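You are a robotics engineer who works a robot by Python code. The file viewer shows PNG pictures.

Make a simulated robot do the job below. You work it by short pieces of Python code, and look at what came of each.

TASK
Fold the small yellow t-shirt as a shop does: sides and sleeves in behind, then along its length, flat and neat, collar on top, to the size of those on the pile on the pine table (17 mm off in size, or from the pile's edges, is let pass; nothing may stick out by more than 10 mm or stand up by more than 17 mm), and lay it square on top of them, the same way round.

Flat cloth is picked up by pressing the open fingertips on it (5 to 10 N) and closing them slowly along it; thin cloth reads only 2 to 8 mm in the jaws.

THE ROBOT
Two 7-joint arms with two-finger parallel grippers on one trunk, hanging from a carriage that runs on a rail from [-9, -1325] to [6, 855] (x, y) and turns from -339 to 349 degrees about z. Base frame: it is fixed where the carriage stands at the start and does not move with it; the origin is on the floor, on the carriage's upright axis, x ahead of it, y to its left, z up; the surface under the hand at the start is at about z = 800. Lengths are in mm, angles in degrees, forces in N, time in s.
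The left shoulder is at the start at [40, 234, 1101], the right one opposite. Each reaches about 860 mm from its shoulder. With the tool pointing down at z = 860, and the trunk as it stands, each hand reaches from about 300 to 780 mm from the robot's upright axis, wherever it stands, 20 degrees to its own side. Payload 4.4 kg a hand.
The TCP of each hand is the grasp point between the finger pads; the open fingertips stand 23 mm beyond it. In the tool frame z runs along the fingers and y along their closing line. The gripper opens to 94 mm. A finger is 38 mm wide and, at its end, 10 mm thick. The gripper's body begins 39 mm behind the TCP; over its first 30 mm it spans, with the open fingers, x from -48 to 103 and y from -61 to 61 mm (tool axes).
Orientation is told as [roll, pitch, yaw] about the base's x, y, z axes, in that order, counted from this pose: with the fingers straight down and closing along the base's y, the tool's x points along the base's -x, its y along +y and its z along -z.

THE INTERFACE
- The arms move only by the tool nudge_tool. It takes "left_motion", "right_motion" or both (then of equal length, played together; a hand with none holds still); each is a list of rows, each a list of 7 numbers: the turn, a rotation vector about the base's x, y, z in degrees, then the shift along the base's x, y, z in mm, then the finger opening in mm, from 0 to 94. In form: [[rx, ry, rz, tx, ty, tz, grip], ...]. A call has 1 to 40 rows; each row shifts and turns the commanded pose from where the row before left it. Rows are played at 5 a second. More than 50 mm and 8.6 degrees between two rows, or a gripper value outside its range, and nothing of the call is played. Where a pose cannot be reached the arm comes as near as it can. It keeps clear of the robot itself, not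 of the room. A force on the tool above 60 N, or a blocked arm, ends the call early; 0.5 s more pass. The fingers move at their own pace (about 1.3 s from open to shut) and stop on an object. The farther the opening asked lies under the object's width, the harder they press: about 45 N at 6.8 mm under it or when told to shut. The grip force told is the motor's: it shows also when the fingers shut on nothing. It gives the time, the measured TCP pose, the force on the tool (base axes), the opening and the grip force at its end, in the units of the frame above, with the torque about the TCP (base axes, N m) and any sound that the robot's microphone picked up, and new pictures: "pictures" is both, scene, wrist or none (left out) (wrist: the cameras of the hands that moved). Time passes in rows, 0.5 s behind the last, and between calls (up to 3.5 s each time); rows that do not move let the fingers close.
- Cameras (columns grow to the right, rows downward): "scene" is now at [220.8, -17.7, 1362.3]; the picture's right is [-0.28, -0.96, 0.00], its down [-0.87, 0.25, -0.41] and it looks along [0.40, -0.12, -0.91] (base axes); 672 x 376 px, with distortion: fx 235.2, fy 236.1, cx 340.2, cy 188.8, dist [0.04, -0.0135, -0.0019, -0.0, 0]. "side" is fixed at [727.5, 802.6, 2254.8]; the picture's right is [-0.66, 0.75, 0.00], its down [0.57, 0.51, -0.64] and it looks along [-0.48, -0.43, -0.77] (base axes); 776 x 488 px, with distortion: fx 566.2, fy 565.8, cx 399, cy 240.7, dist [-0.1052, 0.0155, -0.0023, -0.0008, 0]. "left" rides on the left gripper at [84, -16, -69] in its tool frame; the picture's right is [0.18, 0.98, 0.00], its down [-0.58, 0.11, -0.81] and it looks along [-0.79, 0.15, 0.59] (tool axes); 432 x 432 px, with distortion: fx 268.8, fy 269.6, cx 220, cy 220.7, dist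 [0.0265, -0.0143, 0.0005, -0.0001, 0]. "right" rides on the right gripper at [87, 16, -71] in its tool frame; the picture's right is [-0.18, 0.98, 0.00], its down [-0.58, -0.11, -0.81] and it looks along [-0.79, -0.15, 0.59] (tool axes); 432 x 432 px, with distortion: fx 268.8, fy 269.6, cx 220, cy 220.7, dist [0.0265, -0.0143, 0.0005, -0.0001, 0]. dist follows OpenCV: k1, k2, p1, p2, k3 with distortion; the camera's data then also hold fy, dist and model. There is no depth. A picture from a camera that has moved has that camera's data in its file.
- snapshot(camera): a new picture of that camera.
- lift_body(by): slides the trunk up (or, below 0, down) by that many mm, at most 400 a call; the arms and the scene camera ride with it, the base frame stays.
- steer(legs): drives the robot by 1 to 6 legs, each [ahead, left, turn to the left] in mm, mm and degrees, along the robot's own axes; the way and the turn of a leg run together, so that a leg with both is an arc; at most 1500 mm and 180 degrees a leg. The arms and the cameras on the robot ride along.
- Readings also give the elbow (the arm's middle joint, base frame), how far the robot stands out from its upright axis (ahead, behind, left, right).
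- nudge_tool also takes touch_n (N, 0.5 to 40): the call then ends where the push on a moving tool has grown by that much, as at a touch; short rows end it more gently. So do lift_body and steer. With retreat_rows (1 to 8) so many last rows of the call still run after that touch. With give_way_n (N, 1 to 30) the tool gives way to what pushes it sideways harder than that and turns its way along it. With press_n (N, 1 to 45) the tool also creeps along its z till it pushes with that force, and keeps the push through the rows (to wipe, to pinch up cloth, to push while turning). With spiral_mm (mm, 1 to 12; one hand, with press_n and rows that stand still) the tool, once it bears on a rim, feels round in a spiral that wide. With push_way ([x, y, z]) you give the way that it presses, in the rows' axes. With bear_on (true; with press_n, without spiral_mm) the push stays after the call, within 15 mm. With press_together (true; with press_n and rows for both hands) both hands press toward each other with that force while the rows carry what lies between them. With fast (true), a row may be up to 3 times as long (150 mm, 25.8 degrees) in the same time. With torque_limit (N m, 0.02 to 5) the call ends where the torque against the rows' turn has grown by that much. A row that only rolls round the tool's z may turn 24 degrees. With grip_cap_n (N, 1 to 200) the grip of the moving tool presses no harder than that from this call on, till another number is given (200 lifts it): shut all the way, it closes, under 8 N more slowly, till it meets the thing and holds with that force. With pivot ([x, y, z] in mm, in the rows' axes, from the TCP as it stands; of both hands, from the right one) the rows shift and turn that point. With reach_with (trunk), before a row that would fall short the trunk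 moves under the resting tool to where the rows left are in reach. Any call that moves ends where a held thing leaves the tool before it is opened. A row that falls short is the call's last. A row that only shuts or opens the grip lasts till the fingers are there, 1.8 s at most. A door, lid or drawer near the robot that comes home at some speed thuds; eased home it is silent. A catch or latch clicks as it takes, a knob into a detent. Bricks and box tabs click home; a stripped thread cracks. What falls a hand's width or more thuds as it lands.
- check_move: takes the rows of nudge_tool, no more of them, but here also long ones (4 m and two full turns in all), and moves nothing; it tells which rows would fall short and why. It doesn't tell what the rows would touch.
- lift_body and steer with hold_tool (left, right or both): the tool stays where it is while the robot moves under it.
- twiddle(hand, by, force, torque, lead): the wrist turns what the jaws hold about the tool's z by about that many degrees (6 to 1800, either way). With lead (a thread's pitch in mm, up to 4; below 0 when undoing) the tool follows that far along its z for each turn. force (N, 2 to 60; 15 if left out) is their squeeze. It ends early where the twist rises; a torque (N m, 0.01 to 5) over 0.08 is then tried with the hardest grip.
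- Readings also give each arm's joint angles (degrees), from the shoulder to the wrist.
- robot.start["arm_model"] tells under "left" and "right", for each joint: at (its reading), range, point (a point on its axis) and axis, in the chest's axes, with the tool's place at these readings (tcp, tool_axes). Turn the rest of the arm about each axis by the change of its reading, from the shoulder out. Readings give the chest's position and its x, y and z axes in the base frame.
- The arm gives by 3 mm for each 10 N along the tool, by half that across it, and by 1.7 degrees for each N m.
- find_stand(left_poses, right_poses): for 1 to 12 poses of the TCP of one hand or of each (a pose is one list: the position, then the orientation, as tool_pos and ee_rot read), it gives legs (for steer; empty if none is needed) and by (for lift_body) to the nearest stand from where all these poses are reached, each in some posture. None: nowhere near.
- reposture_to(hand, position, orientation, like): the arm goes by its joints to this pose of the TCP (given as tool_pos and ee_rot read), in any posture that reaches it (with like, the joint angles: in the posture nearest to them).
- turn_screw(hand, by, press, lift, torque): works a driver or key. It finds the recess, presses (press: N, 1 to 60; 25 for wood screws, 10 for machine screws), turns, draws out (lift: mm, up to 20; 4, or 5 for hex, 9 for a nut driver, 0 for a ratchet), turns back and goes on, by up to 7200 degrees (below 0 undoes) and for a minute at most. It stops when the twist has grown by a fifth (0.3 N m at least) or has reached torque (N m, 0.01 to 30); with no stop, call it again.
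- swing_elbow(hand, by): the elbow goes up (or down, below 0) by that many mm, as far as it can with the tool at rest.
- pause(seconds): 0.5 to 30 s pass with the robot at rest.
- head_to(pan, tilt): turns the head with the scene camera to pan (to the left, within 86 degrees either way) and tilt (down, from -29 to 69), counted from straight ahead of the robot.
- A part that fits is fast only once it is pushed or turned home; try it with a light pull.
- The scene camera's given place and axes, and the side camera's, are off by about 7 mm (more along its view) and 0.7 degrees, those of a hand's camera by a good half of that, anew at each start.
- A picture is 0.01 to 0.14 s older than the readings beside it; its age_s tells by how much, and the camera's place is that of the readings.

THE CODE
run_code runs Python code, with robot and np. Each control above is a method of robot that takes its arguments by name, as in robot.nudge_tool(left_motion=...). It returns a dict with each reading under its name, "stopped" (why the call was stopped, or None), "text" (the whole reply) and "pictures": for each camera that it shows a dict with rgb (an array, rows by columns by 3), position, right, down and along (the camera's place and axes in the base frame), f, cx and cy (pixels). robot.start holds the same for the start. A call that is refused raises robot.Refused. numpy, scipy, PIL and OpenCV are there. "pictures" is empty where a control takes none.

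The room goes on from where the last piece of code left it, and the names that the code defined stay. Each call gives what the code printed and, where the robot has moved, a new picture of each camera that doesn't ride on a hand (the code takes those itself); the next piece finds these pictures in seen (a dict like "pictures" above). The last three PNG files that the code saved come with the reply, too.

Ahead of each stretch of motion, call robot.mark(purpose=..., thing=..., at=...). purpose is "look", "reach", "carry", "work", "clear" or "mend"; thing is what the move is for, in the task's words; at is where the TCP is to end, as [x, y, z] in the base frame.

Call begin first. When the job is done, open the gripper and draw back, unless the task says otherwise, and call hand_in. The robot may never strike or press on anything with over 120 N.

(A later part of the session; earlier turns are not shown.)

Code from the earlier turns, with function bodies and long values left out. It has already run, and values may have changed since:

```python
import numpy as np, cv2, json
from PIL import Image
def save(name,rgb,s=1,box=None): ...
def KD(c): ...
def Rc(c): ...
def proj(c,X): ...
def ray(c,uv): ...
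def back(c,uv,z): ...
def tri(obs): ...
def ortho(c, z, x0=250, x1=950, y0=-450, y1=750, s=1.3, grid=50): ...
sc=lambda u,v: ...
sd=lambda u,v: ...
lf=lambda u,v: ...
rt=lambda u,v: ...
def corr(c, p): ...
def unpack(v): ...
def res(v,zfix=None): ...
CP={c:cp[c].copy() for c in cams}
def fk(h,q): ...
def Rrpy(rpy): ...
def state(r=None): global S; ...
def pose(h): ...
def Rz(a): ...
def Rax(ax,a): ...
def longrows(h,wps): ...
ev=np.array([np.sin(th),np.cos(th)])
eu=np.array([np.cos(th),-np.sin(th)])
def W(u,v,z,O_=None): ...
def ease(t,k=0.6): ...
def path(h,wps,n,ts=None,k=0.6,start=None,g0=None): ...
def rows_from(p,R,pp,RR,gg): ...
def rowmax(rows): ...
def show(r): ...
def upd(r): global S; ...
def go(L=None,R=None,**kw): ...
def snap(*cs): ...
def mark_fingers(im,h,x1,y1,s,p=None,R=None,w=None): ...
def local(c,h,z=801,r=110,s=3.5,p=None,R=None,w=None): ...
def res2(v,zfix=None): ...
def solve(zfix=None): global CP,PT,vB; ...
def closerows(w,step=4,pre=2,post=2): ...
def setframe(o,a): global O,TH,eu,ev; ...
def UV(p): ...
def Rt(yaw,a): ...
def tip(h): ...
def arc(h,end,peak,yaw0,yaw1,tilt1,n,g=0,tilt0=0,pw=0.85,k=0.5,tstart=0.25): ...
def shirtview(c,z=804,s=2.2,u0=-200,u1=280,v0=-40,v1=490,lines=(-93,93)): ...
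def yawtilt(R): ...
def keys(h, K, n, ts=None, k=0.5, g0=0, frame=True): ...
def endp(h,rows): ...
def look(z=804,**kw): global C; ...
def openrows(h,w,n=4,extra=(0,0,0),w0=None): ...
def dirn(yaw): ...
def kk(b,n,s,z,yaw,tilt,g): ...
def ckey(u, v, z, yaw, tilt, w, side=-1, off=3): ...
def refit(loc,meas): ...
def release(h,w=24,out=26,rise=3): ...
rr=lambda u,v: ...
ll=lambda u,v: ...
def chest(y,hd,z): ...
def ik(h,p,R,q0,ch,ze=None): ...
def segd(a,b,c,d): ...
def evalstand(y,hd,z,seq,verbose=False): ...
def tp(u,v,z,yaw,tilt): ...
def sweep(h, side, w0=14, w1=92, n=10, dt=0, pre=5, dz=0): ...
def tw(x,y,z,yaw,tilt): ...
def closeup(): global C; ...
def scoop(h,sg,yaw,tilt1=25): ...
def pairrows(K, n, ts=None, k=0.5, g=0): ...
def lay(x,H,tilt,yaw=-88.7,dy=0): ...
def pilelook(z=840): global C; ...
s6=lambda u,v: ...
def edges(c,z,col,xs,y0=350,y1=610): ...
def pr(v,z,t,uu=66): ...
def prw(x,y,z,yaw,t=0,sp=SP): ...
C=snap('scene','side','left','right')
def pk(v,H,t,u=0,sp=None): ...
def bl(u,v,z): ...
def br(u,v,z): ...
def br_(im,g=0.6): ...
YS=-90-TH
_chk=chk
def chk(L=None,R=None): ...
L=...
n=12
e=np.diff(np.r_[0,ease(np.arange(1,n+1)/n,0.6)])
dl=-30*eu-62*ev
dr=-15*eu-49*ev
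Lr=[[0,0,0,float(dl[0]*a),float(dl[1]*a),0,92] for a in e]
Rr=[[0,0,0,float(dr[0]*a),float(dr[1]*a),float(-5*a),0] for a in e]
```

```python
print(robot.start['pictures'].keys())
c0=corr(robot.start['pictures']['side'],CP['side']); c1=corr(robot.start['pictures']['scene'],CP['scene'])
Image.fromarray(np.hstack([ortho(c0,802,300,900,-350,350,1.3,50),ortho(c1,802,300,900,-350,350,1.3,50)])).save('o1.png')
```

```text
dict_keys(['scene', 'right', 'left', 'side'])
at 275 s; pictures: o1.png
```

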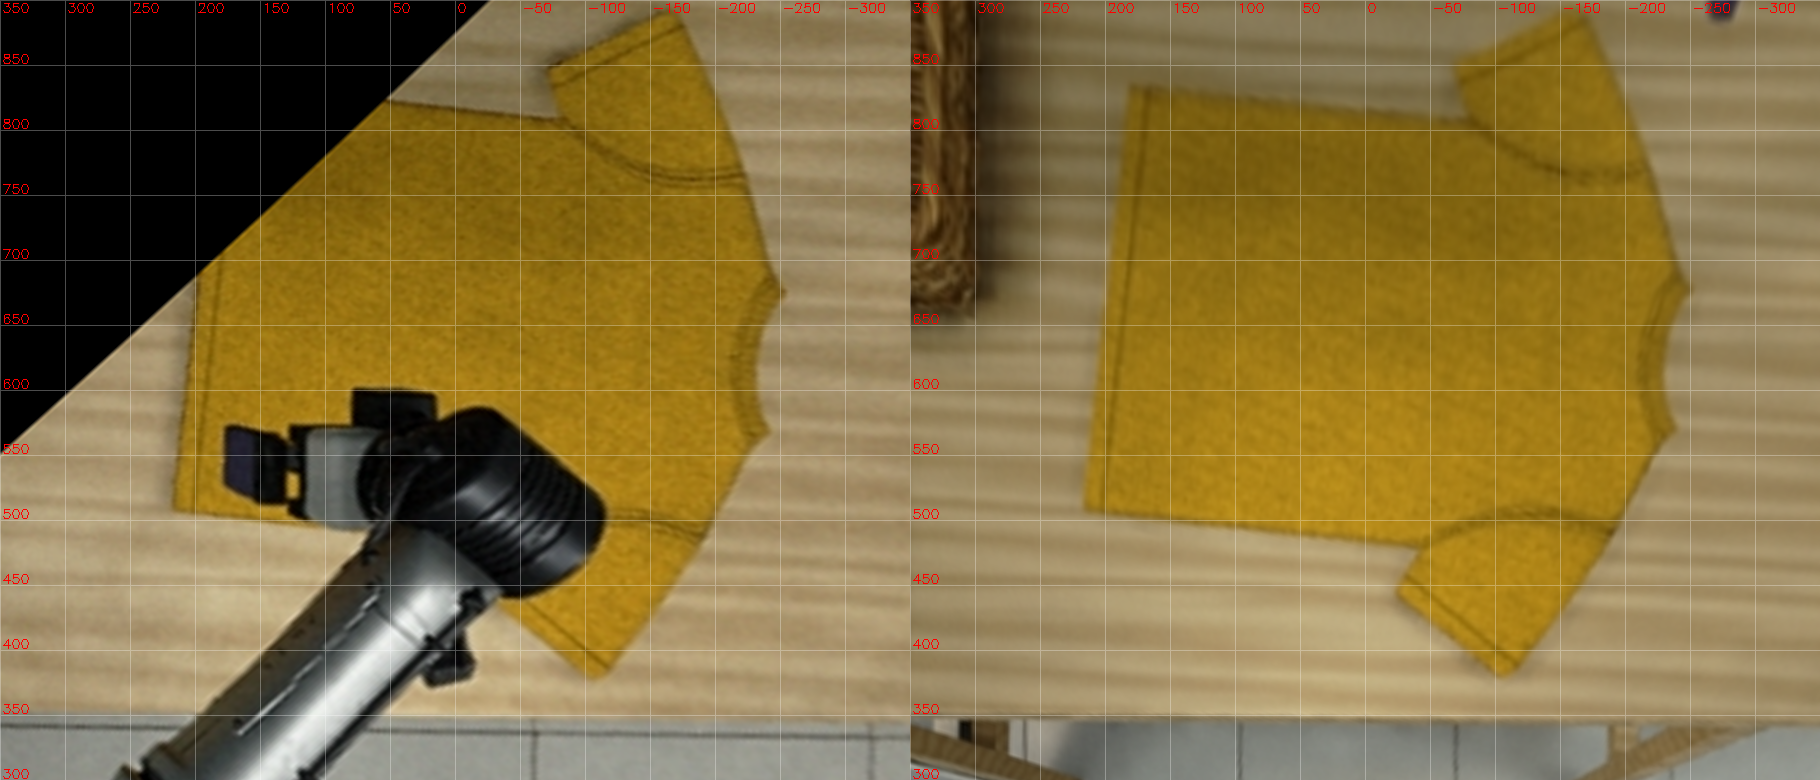

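```python
robot.mark(purpose="reach",thing="far hem corner of the yellow t-shirt",at=[float(x) for x in W(136,424,870)])
L=keys('left',[(-57,124,838,-TH,0,92),(10,250,875,-TH-35,0,60),(110,395,865,YS+10,0,34),(136,424,845,YS,0,32)],25,ts=[0.7,2,3.5,4.3],g0=92,k=0.25)
if chk(L,None):
    r=go(L,None)
    look(z=804,u0=-200,u1=280,v0=-10,v1=530,s=2.0)
```

```text
L (np.float64(6.9), np.float64(28.3))
every row is in reach
stopped: None t 280.1
left [646.2, 165.0, 864.7] [-0.4, 0.1, -94.6] F [-0.7, -1.2, -1.2] w 33.2 gf 0.0 q [84.0, 14.5, -93.5, 62.2, 87.3, -83.2, -46.8] elb [407.0, 383.0, 1069.1]
right [708.5, -120.1, 831.0] [13.9, 0.0, -60.1] F [1.2, 1.0, 0.1] w 4.0 gf 9.4 q [80.7, 25.9, -93.4, 57.4, -93.8, 65.3, -87.2] elb [389.0, -285.0, 1051.0]
chest [0.8, 82.8, 1109.5] [-0.3, 82.8, 0.3]
at 280 s; pictures: scene, side, lr.png, o1.png, o2.png
```

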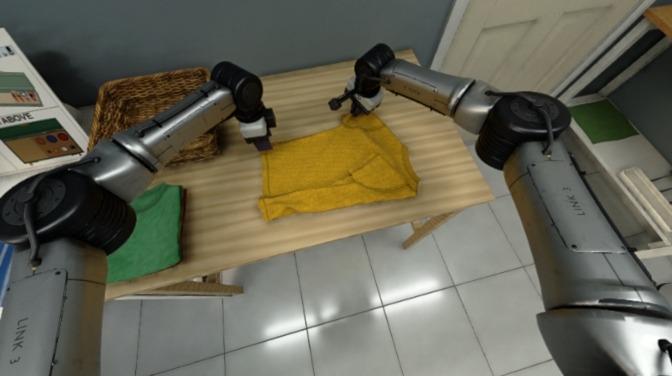

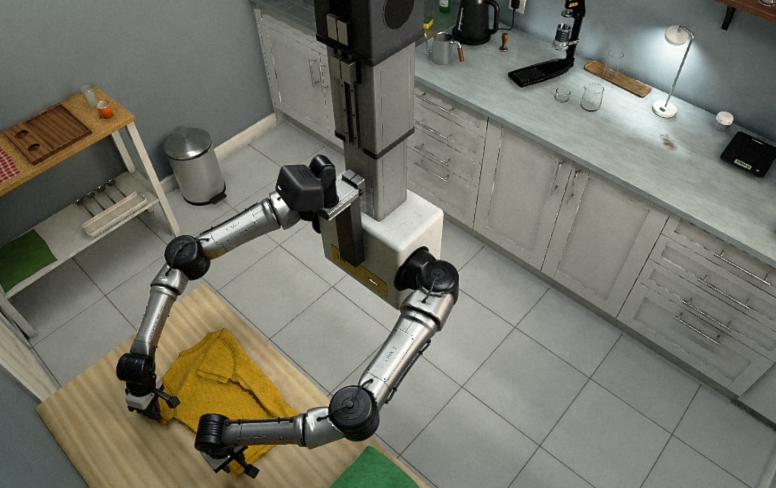

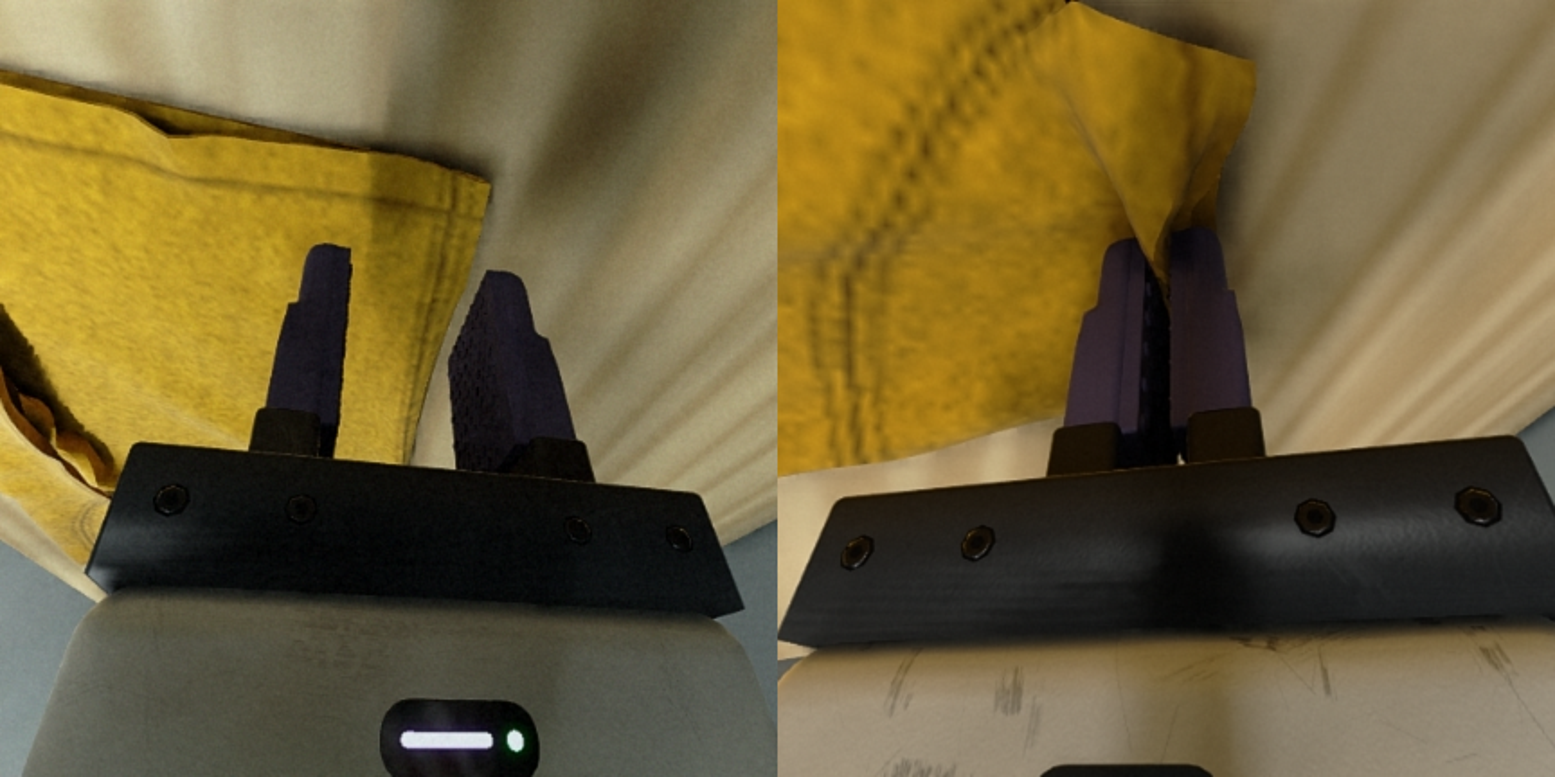

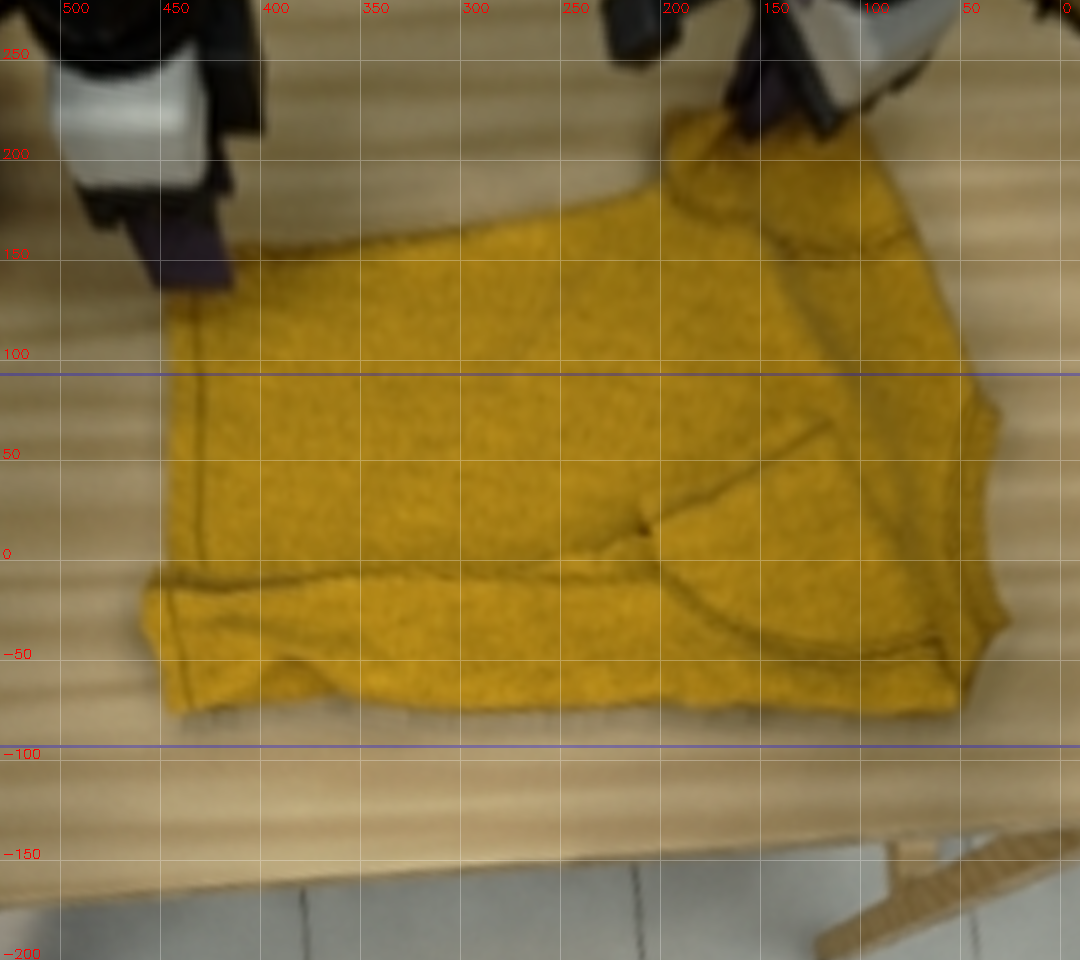

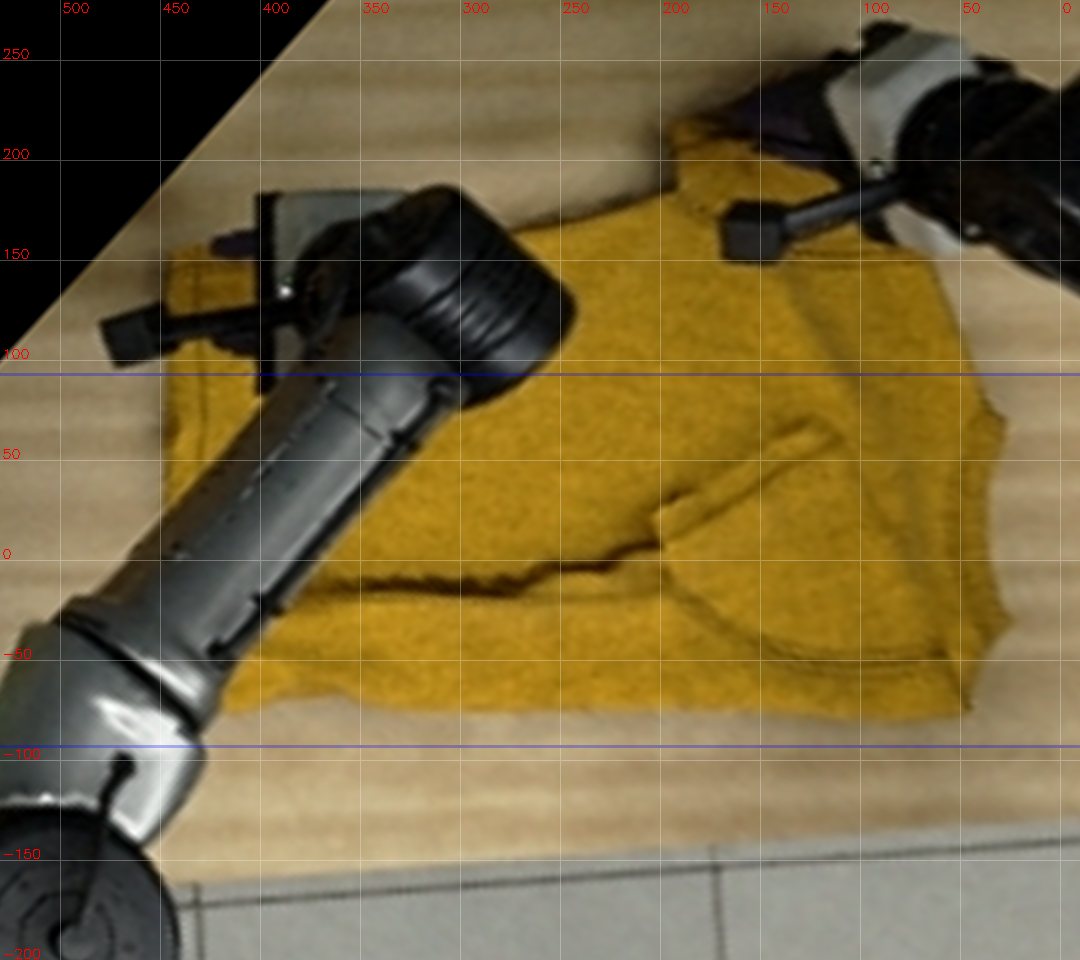

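```python
e=[bl(*p,804) for p in((490,183),(470,260),(447,340))]; print(e)
ue=np.interp(425,[e[2][1],e[1][1],e[0][1]],[e[2][0],e[1][0],e[0][0]]); print(ue)
L=keys('left',[(ue-18,425,809,YS,0,30)],5,g0=32)
if chk(L,None):
    r=go(L,None)
    r=go(closerows(30,pre=5),None,press_n=8)
    look(z=804,u0=-200,u1=280,v0=-10,v1=530,s=2.0); print(UV(tip('left')),UV(tip('right')))
```

```text
[array([155.5, 444.3]), array([158.2, 416.7]), array([161.2, 377. ])]
157.38804347826087
L (np.float64(0.1), np.float64(8.4))
every row is in reach
stopped: None t 281.5
left [650.3, 165.7, 831.8] [0.1, 0.1, -94.9] F [-0.1, 0.2, 0.4] w 30.1 gf 0.0 q [81.1, 13.4, -93.9, 59.4, 85.4, -80.5, -48.6] elb [406.0, 376.0, 1050.0]
right [708.5, -120.3, 831.0] [13.9, 0.0, -60.1] F [1.2, 1.1, 0.5] w 4.0 gf 9.7 q [80.7, 25.9, -93.4, 57.4, -93.8, 65.3, -87.2] elb [389.0, -285.0, 1051.0]
chest [0.8, 82.7, 1109.5] [-0.3, 82.8, 0.3]
stopped: None t 284.6
left [651.4, 166.2, 825.7] [0.0, 0.0, -95.2] F [-1.4, 0.3, 7.9] w 3.1 gf 40.6 q [80.4, 13.2, -93.7, 58.6, 85.0, -80.2, -49.4] elb [405.0, 374.0, 1046.0]
right [709.1, -120.1, 831.2] [13.9, 0.0, -60.1] F [1.2, 1.1, 0.6] w 4.0 gf 10.2 q [80.7, 25.9, -93.4, 57.4, -93.8, 65.3, -87.2] elb [389.0, -285.0, 1051.0]
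chest [1.2, 82.9, 1109.5] [-0.3, 82.8, 0.3]
[139.89030333 425.00953288] [226.85496659 147.98912328]
at 285 s; pictures: scene, side, lr.png, o1.png, o2.png
```

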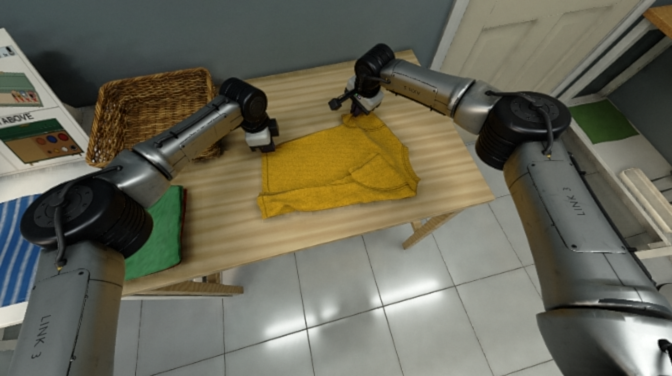

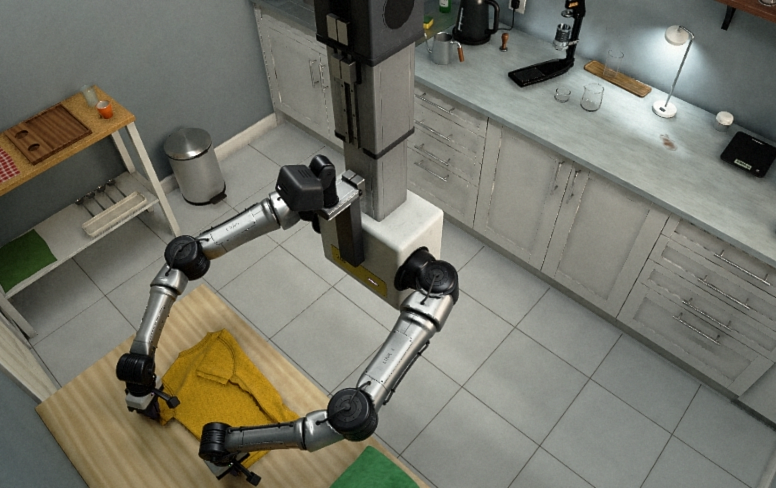

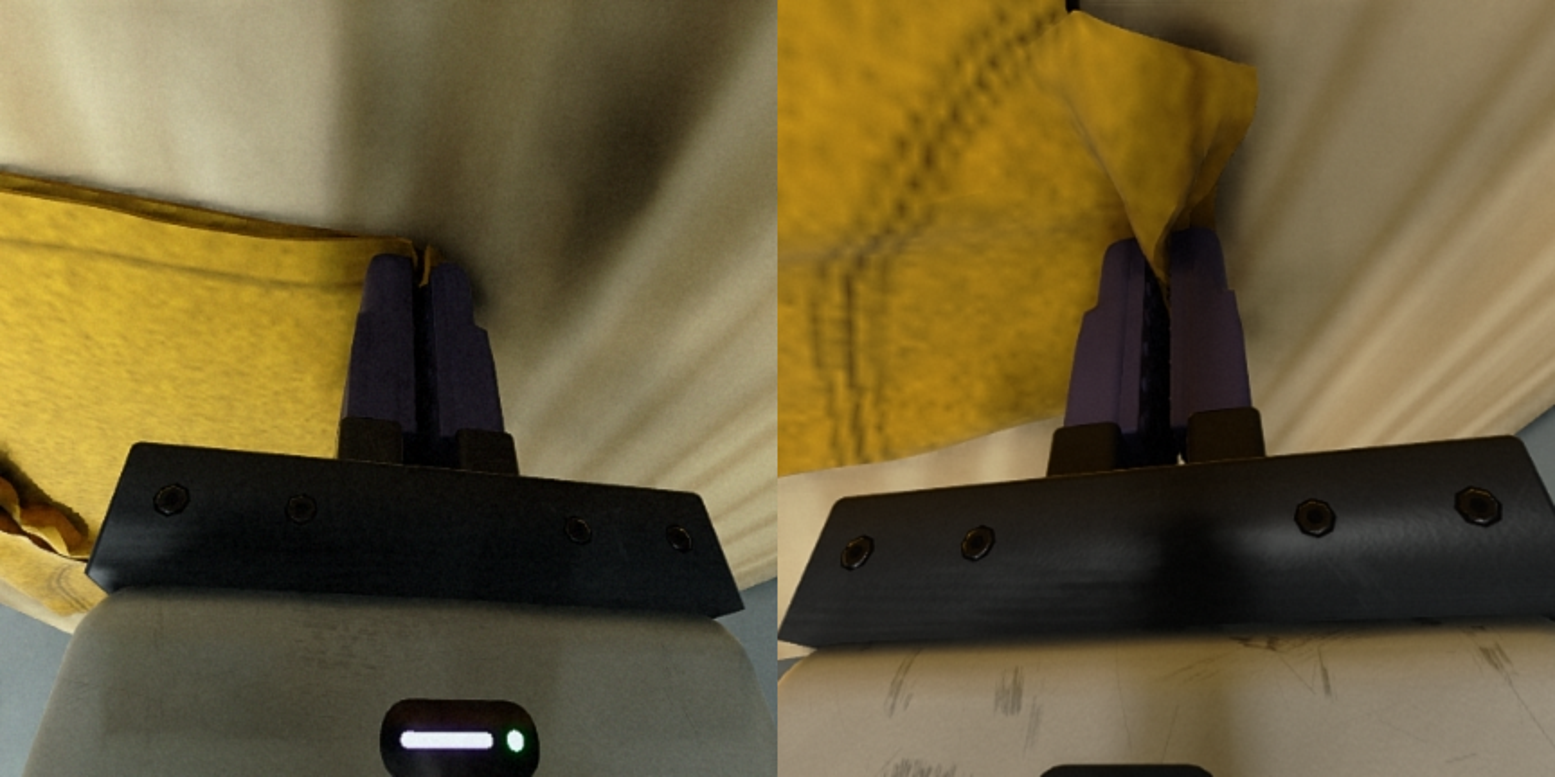

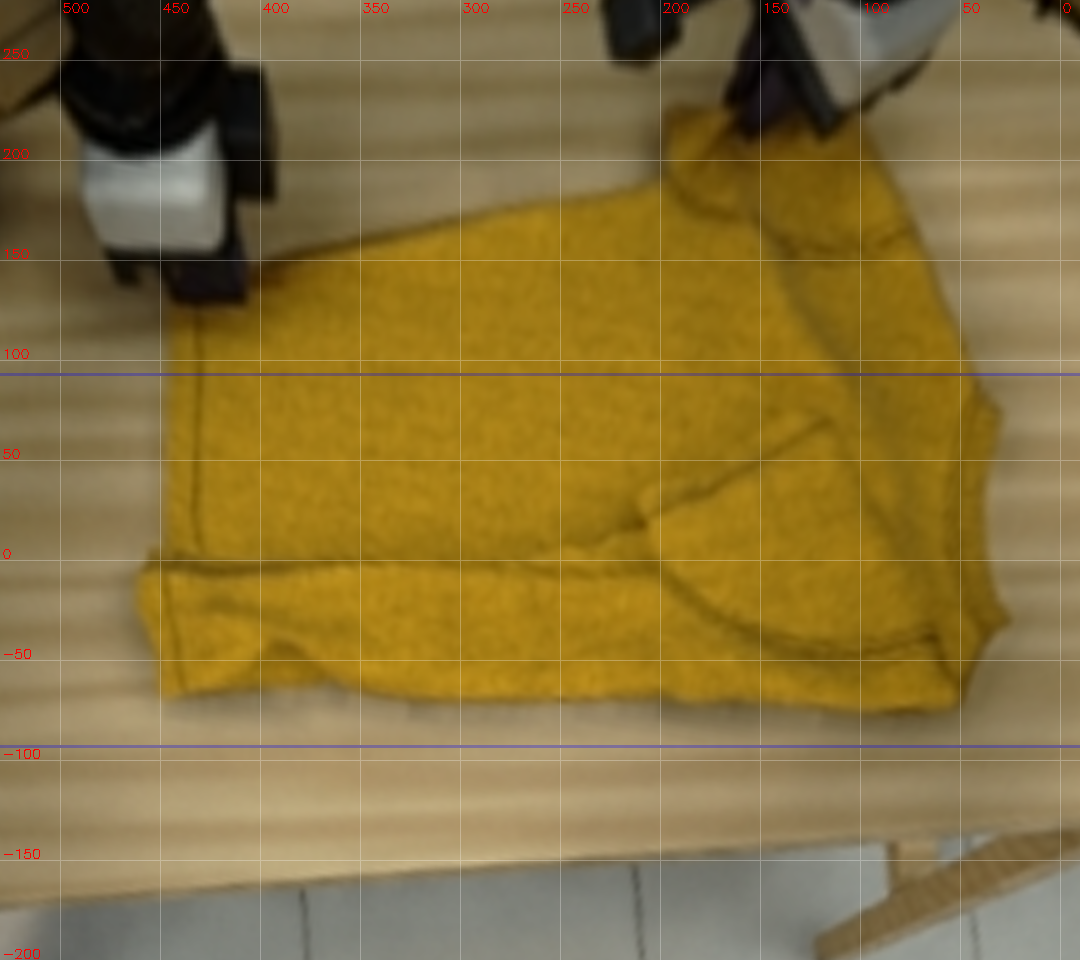

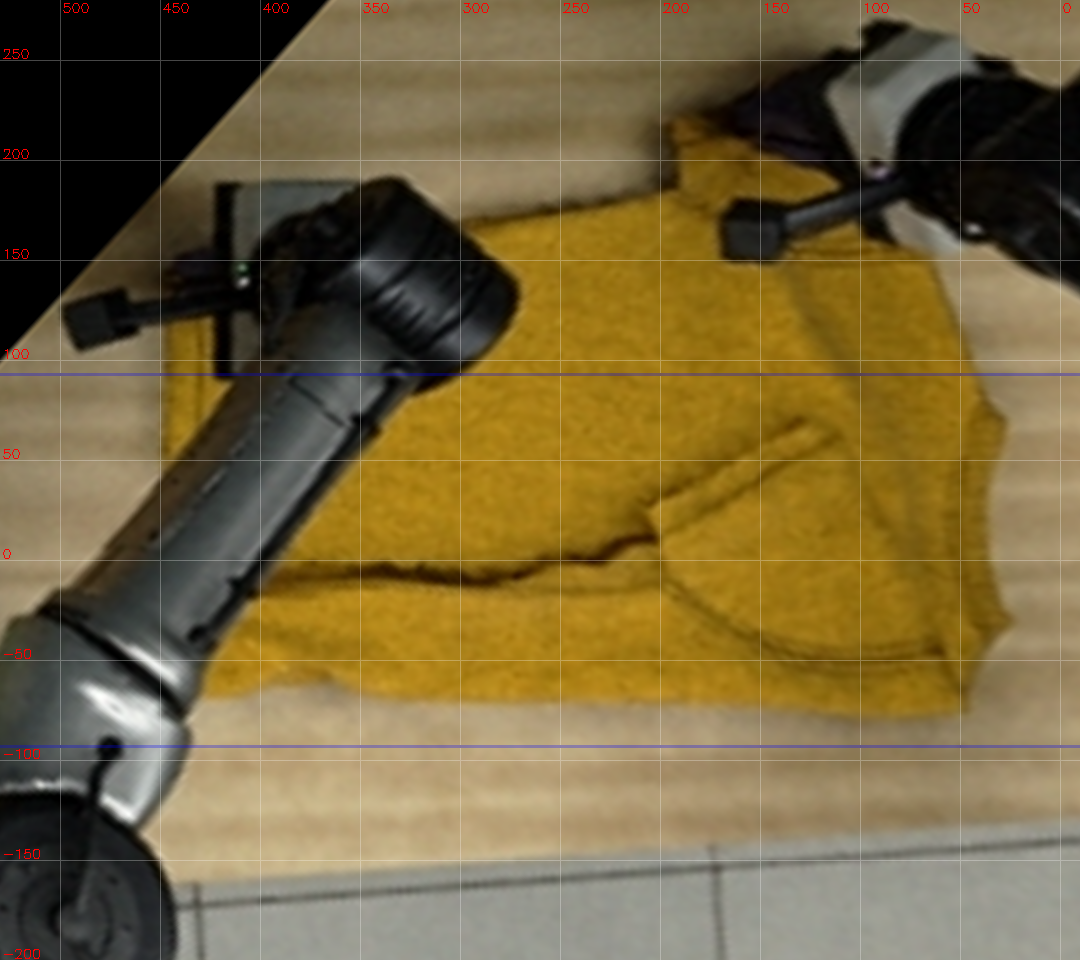

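```python
robot.mark(purpose="work",thing="far side and sleeve of the yellow t-shirt: fold in",at=[float(x) for x in W(-20,155,840)])
L=keys('left',[(137,428,818,YS,-2,0),(120,433,832,YS,-10,0),(102,435,830,YS,-18,0),(90,435,823,YS,-24,0)],21,ts=[1,2.4,3.5,4.4],k=0.4)
R_=keys('right',[(205,150,836,-66,-14,0),(125,153,858,-90,-15,0),(55,155,852,-112,-20,0),(8,155,834,-122,-25,0)],21,ts=[1,2.4,3.5,4.4],k=0.4)
if chk(L,R_):
    r=go(L,R_)
    look(z=808,u0=-150,u1=200,v0=-10,v1=500,s=2.4); print(UV(tip('left')),UV(tip('right')))
```

```text
L (np.float64(1.8), np.float64(5.1))
R (np.float64(5.5), np.float64(17.4))
every row is in reach
stopped: None t 289.3
left [592.2, 181.6, 839.8] [24.4, 0.0, -95.2] F [1.1, -0.4, 1.4] w 3.1 gf 40.1 q [81.8, 28.6, -98.2, 95.7, 58.2, -68.8, -20.5] elb [378.0, 471.0, 1055.0]
right [488.4, -85.9, 854.7] [24.8, 0.2, -121.9] F [0.5, -1.8, 2.9] w 4.0 gf 9.9 q [83.3, 39.0, -100.4, 118.3, -124.5, 89.8, 25.2] elb [351.0, -361.0, 1066.0]
chest [0.9, 83.0, 1108.5] [-0.3, 82.8, 0.3]
[ 89.07472276 435.15814517] [  8.11902974 155.36264076]
at 289 s; pictures: scene, side, lr.png, o1.png, o2.png
```

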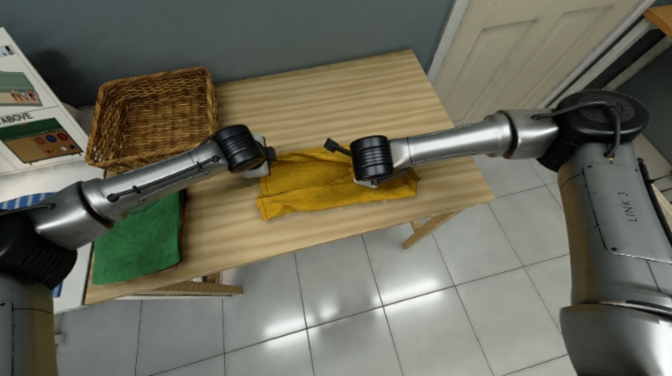

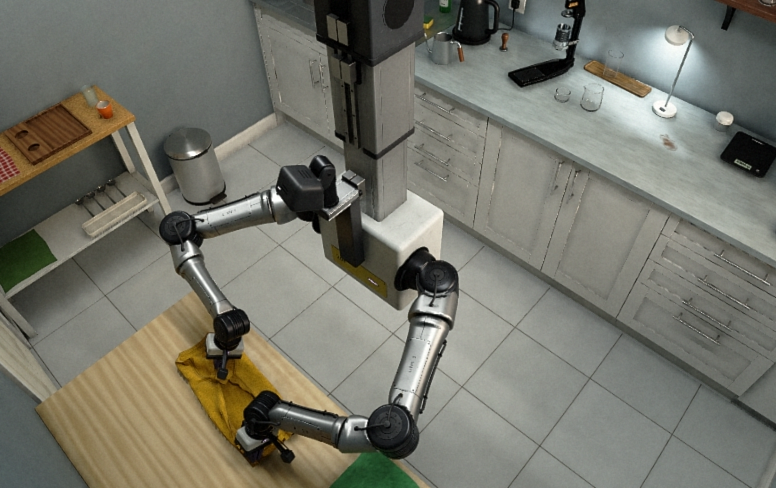

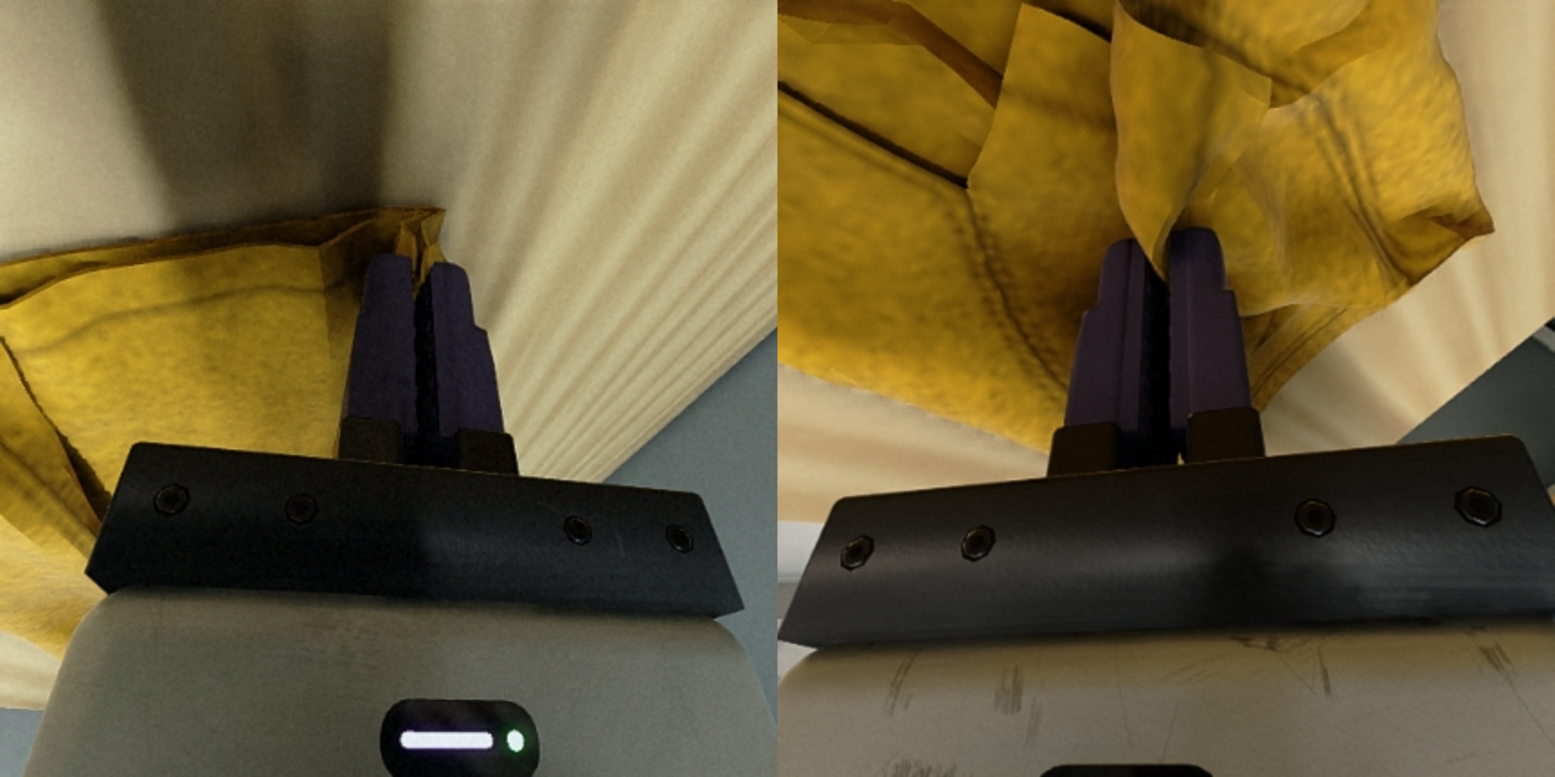

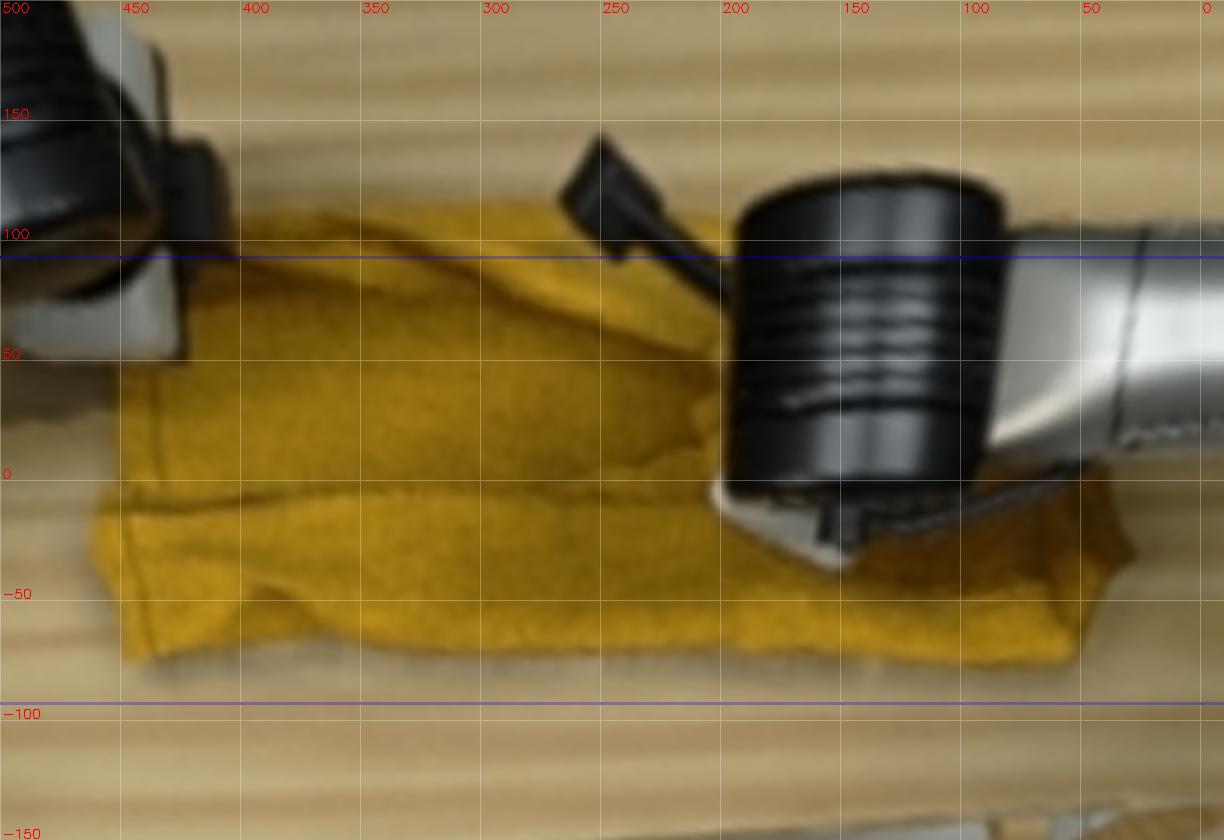

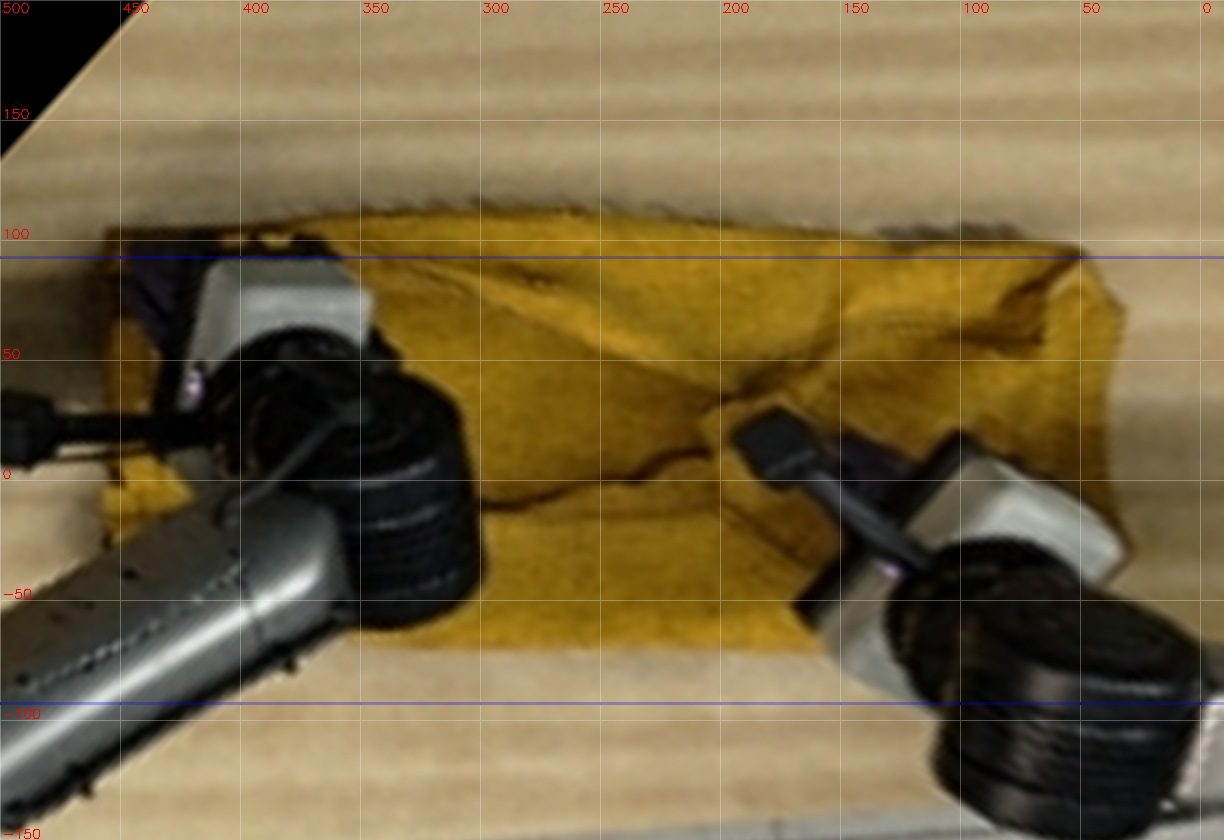

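```python
L=keys('left',[(77,440,815,YS,-33,0)],7)
R_=keys('right',[(-6,156,830,-130,-29,0),(-16,157,822,-135,-32,0)],7)
if chk(L,R_):
    r=go(L,R_)
    look(z=808,u0=-150,u1=200,v0=-10,v1=500,s=2.4); print(UV(tip('left')),UV(tip('right')))
```

```text
L (np.float64(1.6), np.float64(3.1))
R (np.float64(3.0), np.float64(5.2))
every row is in reach
stopped: None t 291.3
left [578.0, 187.4, 834.3] [32.7, 0.3, -94.9] F [1.0, -0.9, 1.2] w 3.1 gf 40.4 q [80.1, 31.4, -99.4, 102.7, 45.5, -68.2, -12.2] elb [368.0, 488.0, 1046.0]
right [464.2, -79.1, 840.8] [32.4, 0.0, -135.2] F [1.1, -0.7, 2.9] w 4.0 gf 9.8 q [80.4, 34.2, -102.1, 120.0, -129.1, 101.7, 43.5] elb [364.0, -335.0, 1048.0]
chest [1.0, 82.9, 1108.5] [-0.3, 82.8, 0.3]
[ 77.34724231 439.85465619] [-15.80500577 156.37278734]
at 291 s; pictures: scene, side, lr.png, o1.png, o2.png
```

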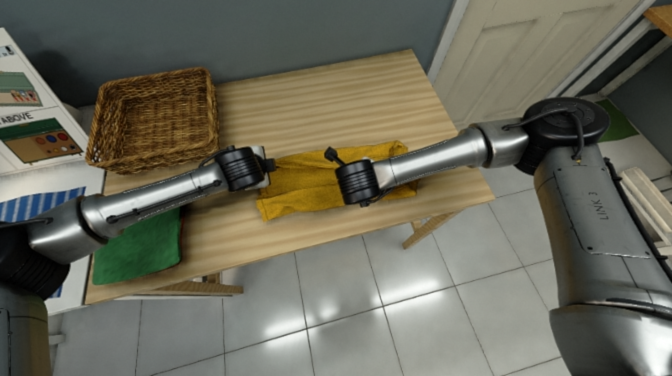

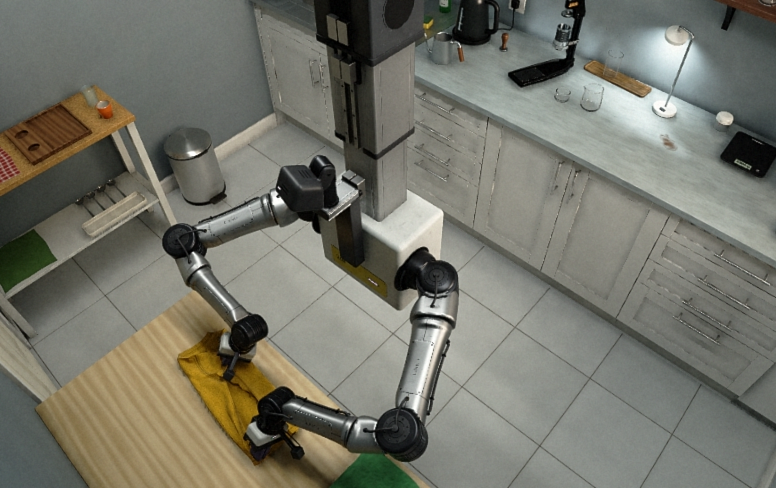

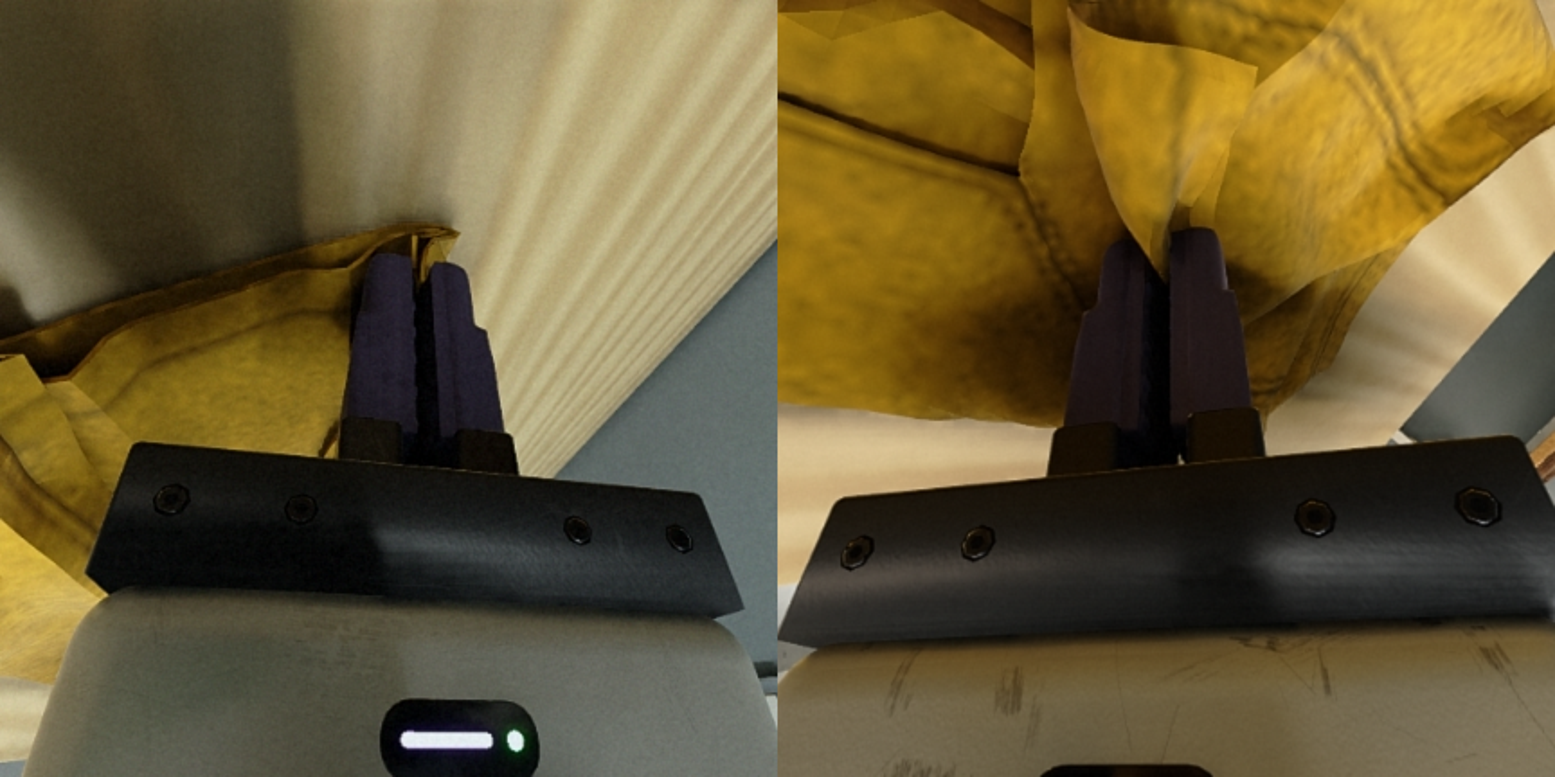

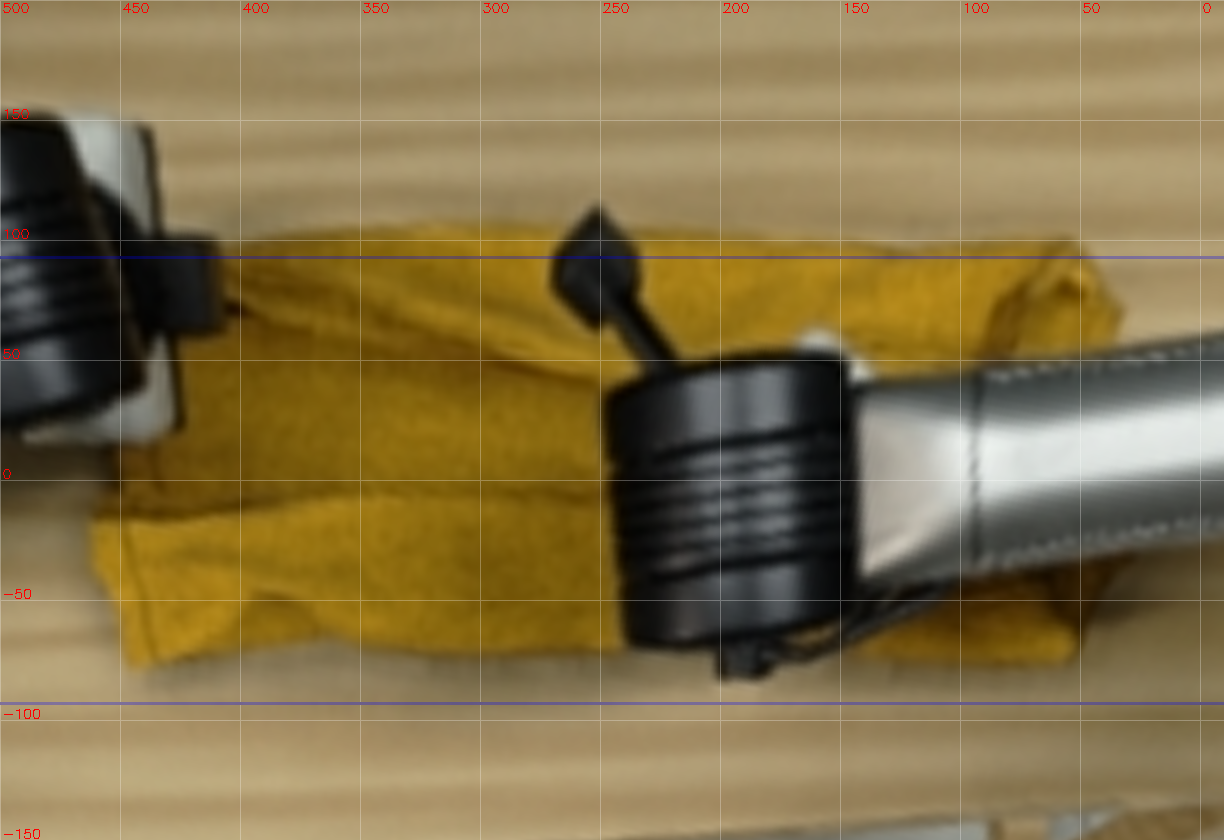

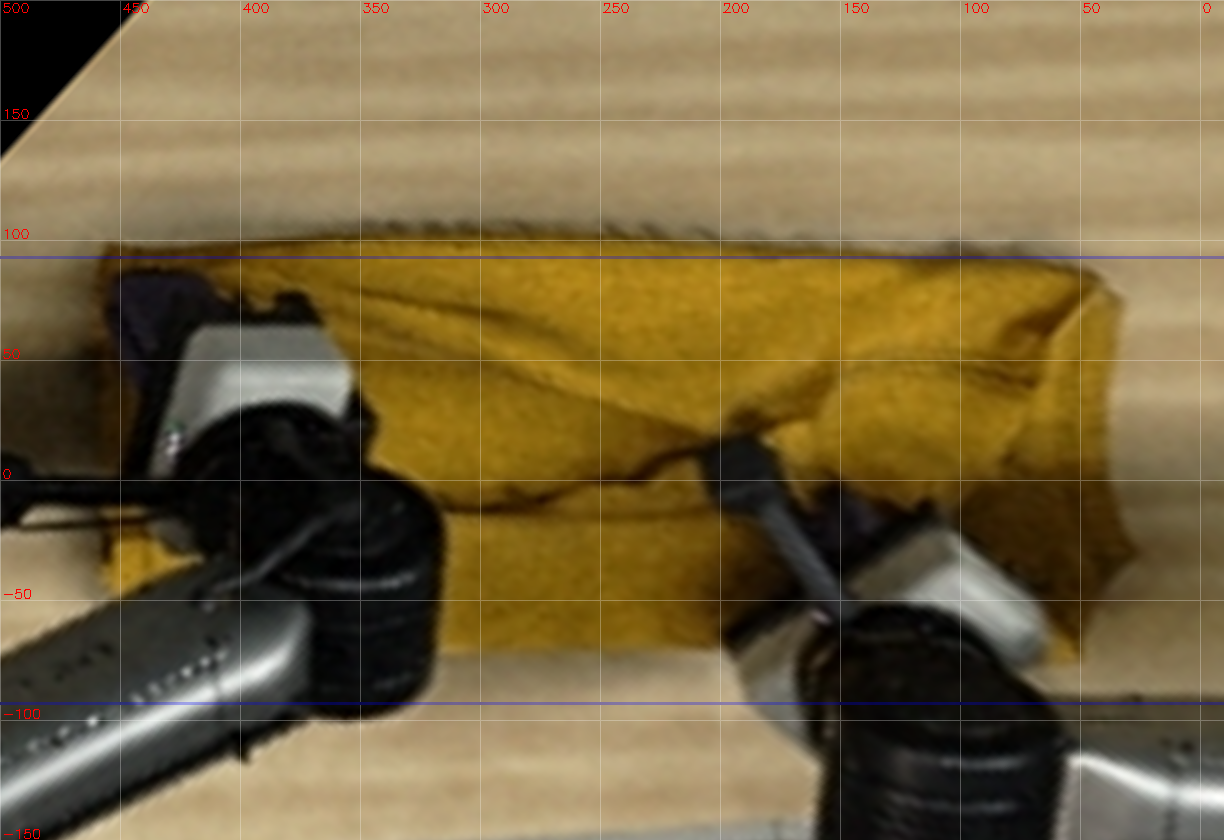

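```python
ims=[snap('left')['left']['rgb'].astype(float) for i in range(5)]
a=np.mean(ims,0).astype(np.uint8)
save('o1.png',br_(a,0.6),9,(170,105,290,185))
save('o2.png',br_(a,0.65),4,(0,100,300,330))
c=C['left']; 
# points in the plane v=hem edge
def atv(c,uv,v):
    d=ray(c,uv)[0]; t=(v-UV(c['position'])[1])/(d[:2]@ev); X=c['position']+d*t; return np.round([UV(X)[0],X[2]],1)
for p in((458,233),(420,225),(380,232),(350,265),(270,275),(110,332),(50,378),(20,350),(250,268),(415,262)): print(p,atv(c,ll(*p),459))
```

```text
(458, 233) [ 92.  810.1]
(420, 225) [ 83.8 803.9]
(380, 232) [ 71.9 803. ]
(350, 265) [ 58.4 811.6]
(270, 275) [ 40.1 808.6]
(110, 332) [  7.  813.1]
(50, 378) [ -3.9 819.9]
(20, 350) [ -6.7 812. ]
(250, 268) [ 37. 805.]
(415, 262) [ 74.1 816. ]
at 291 s; pictures: o1.png, o2.png
```

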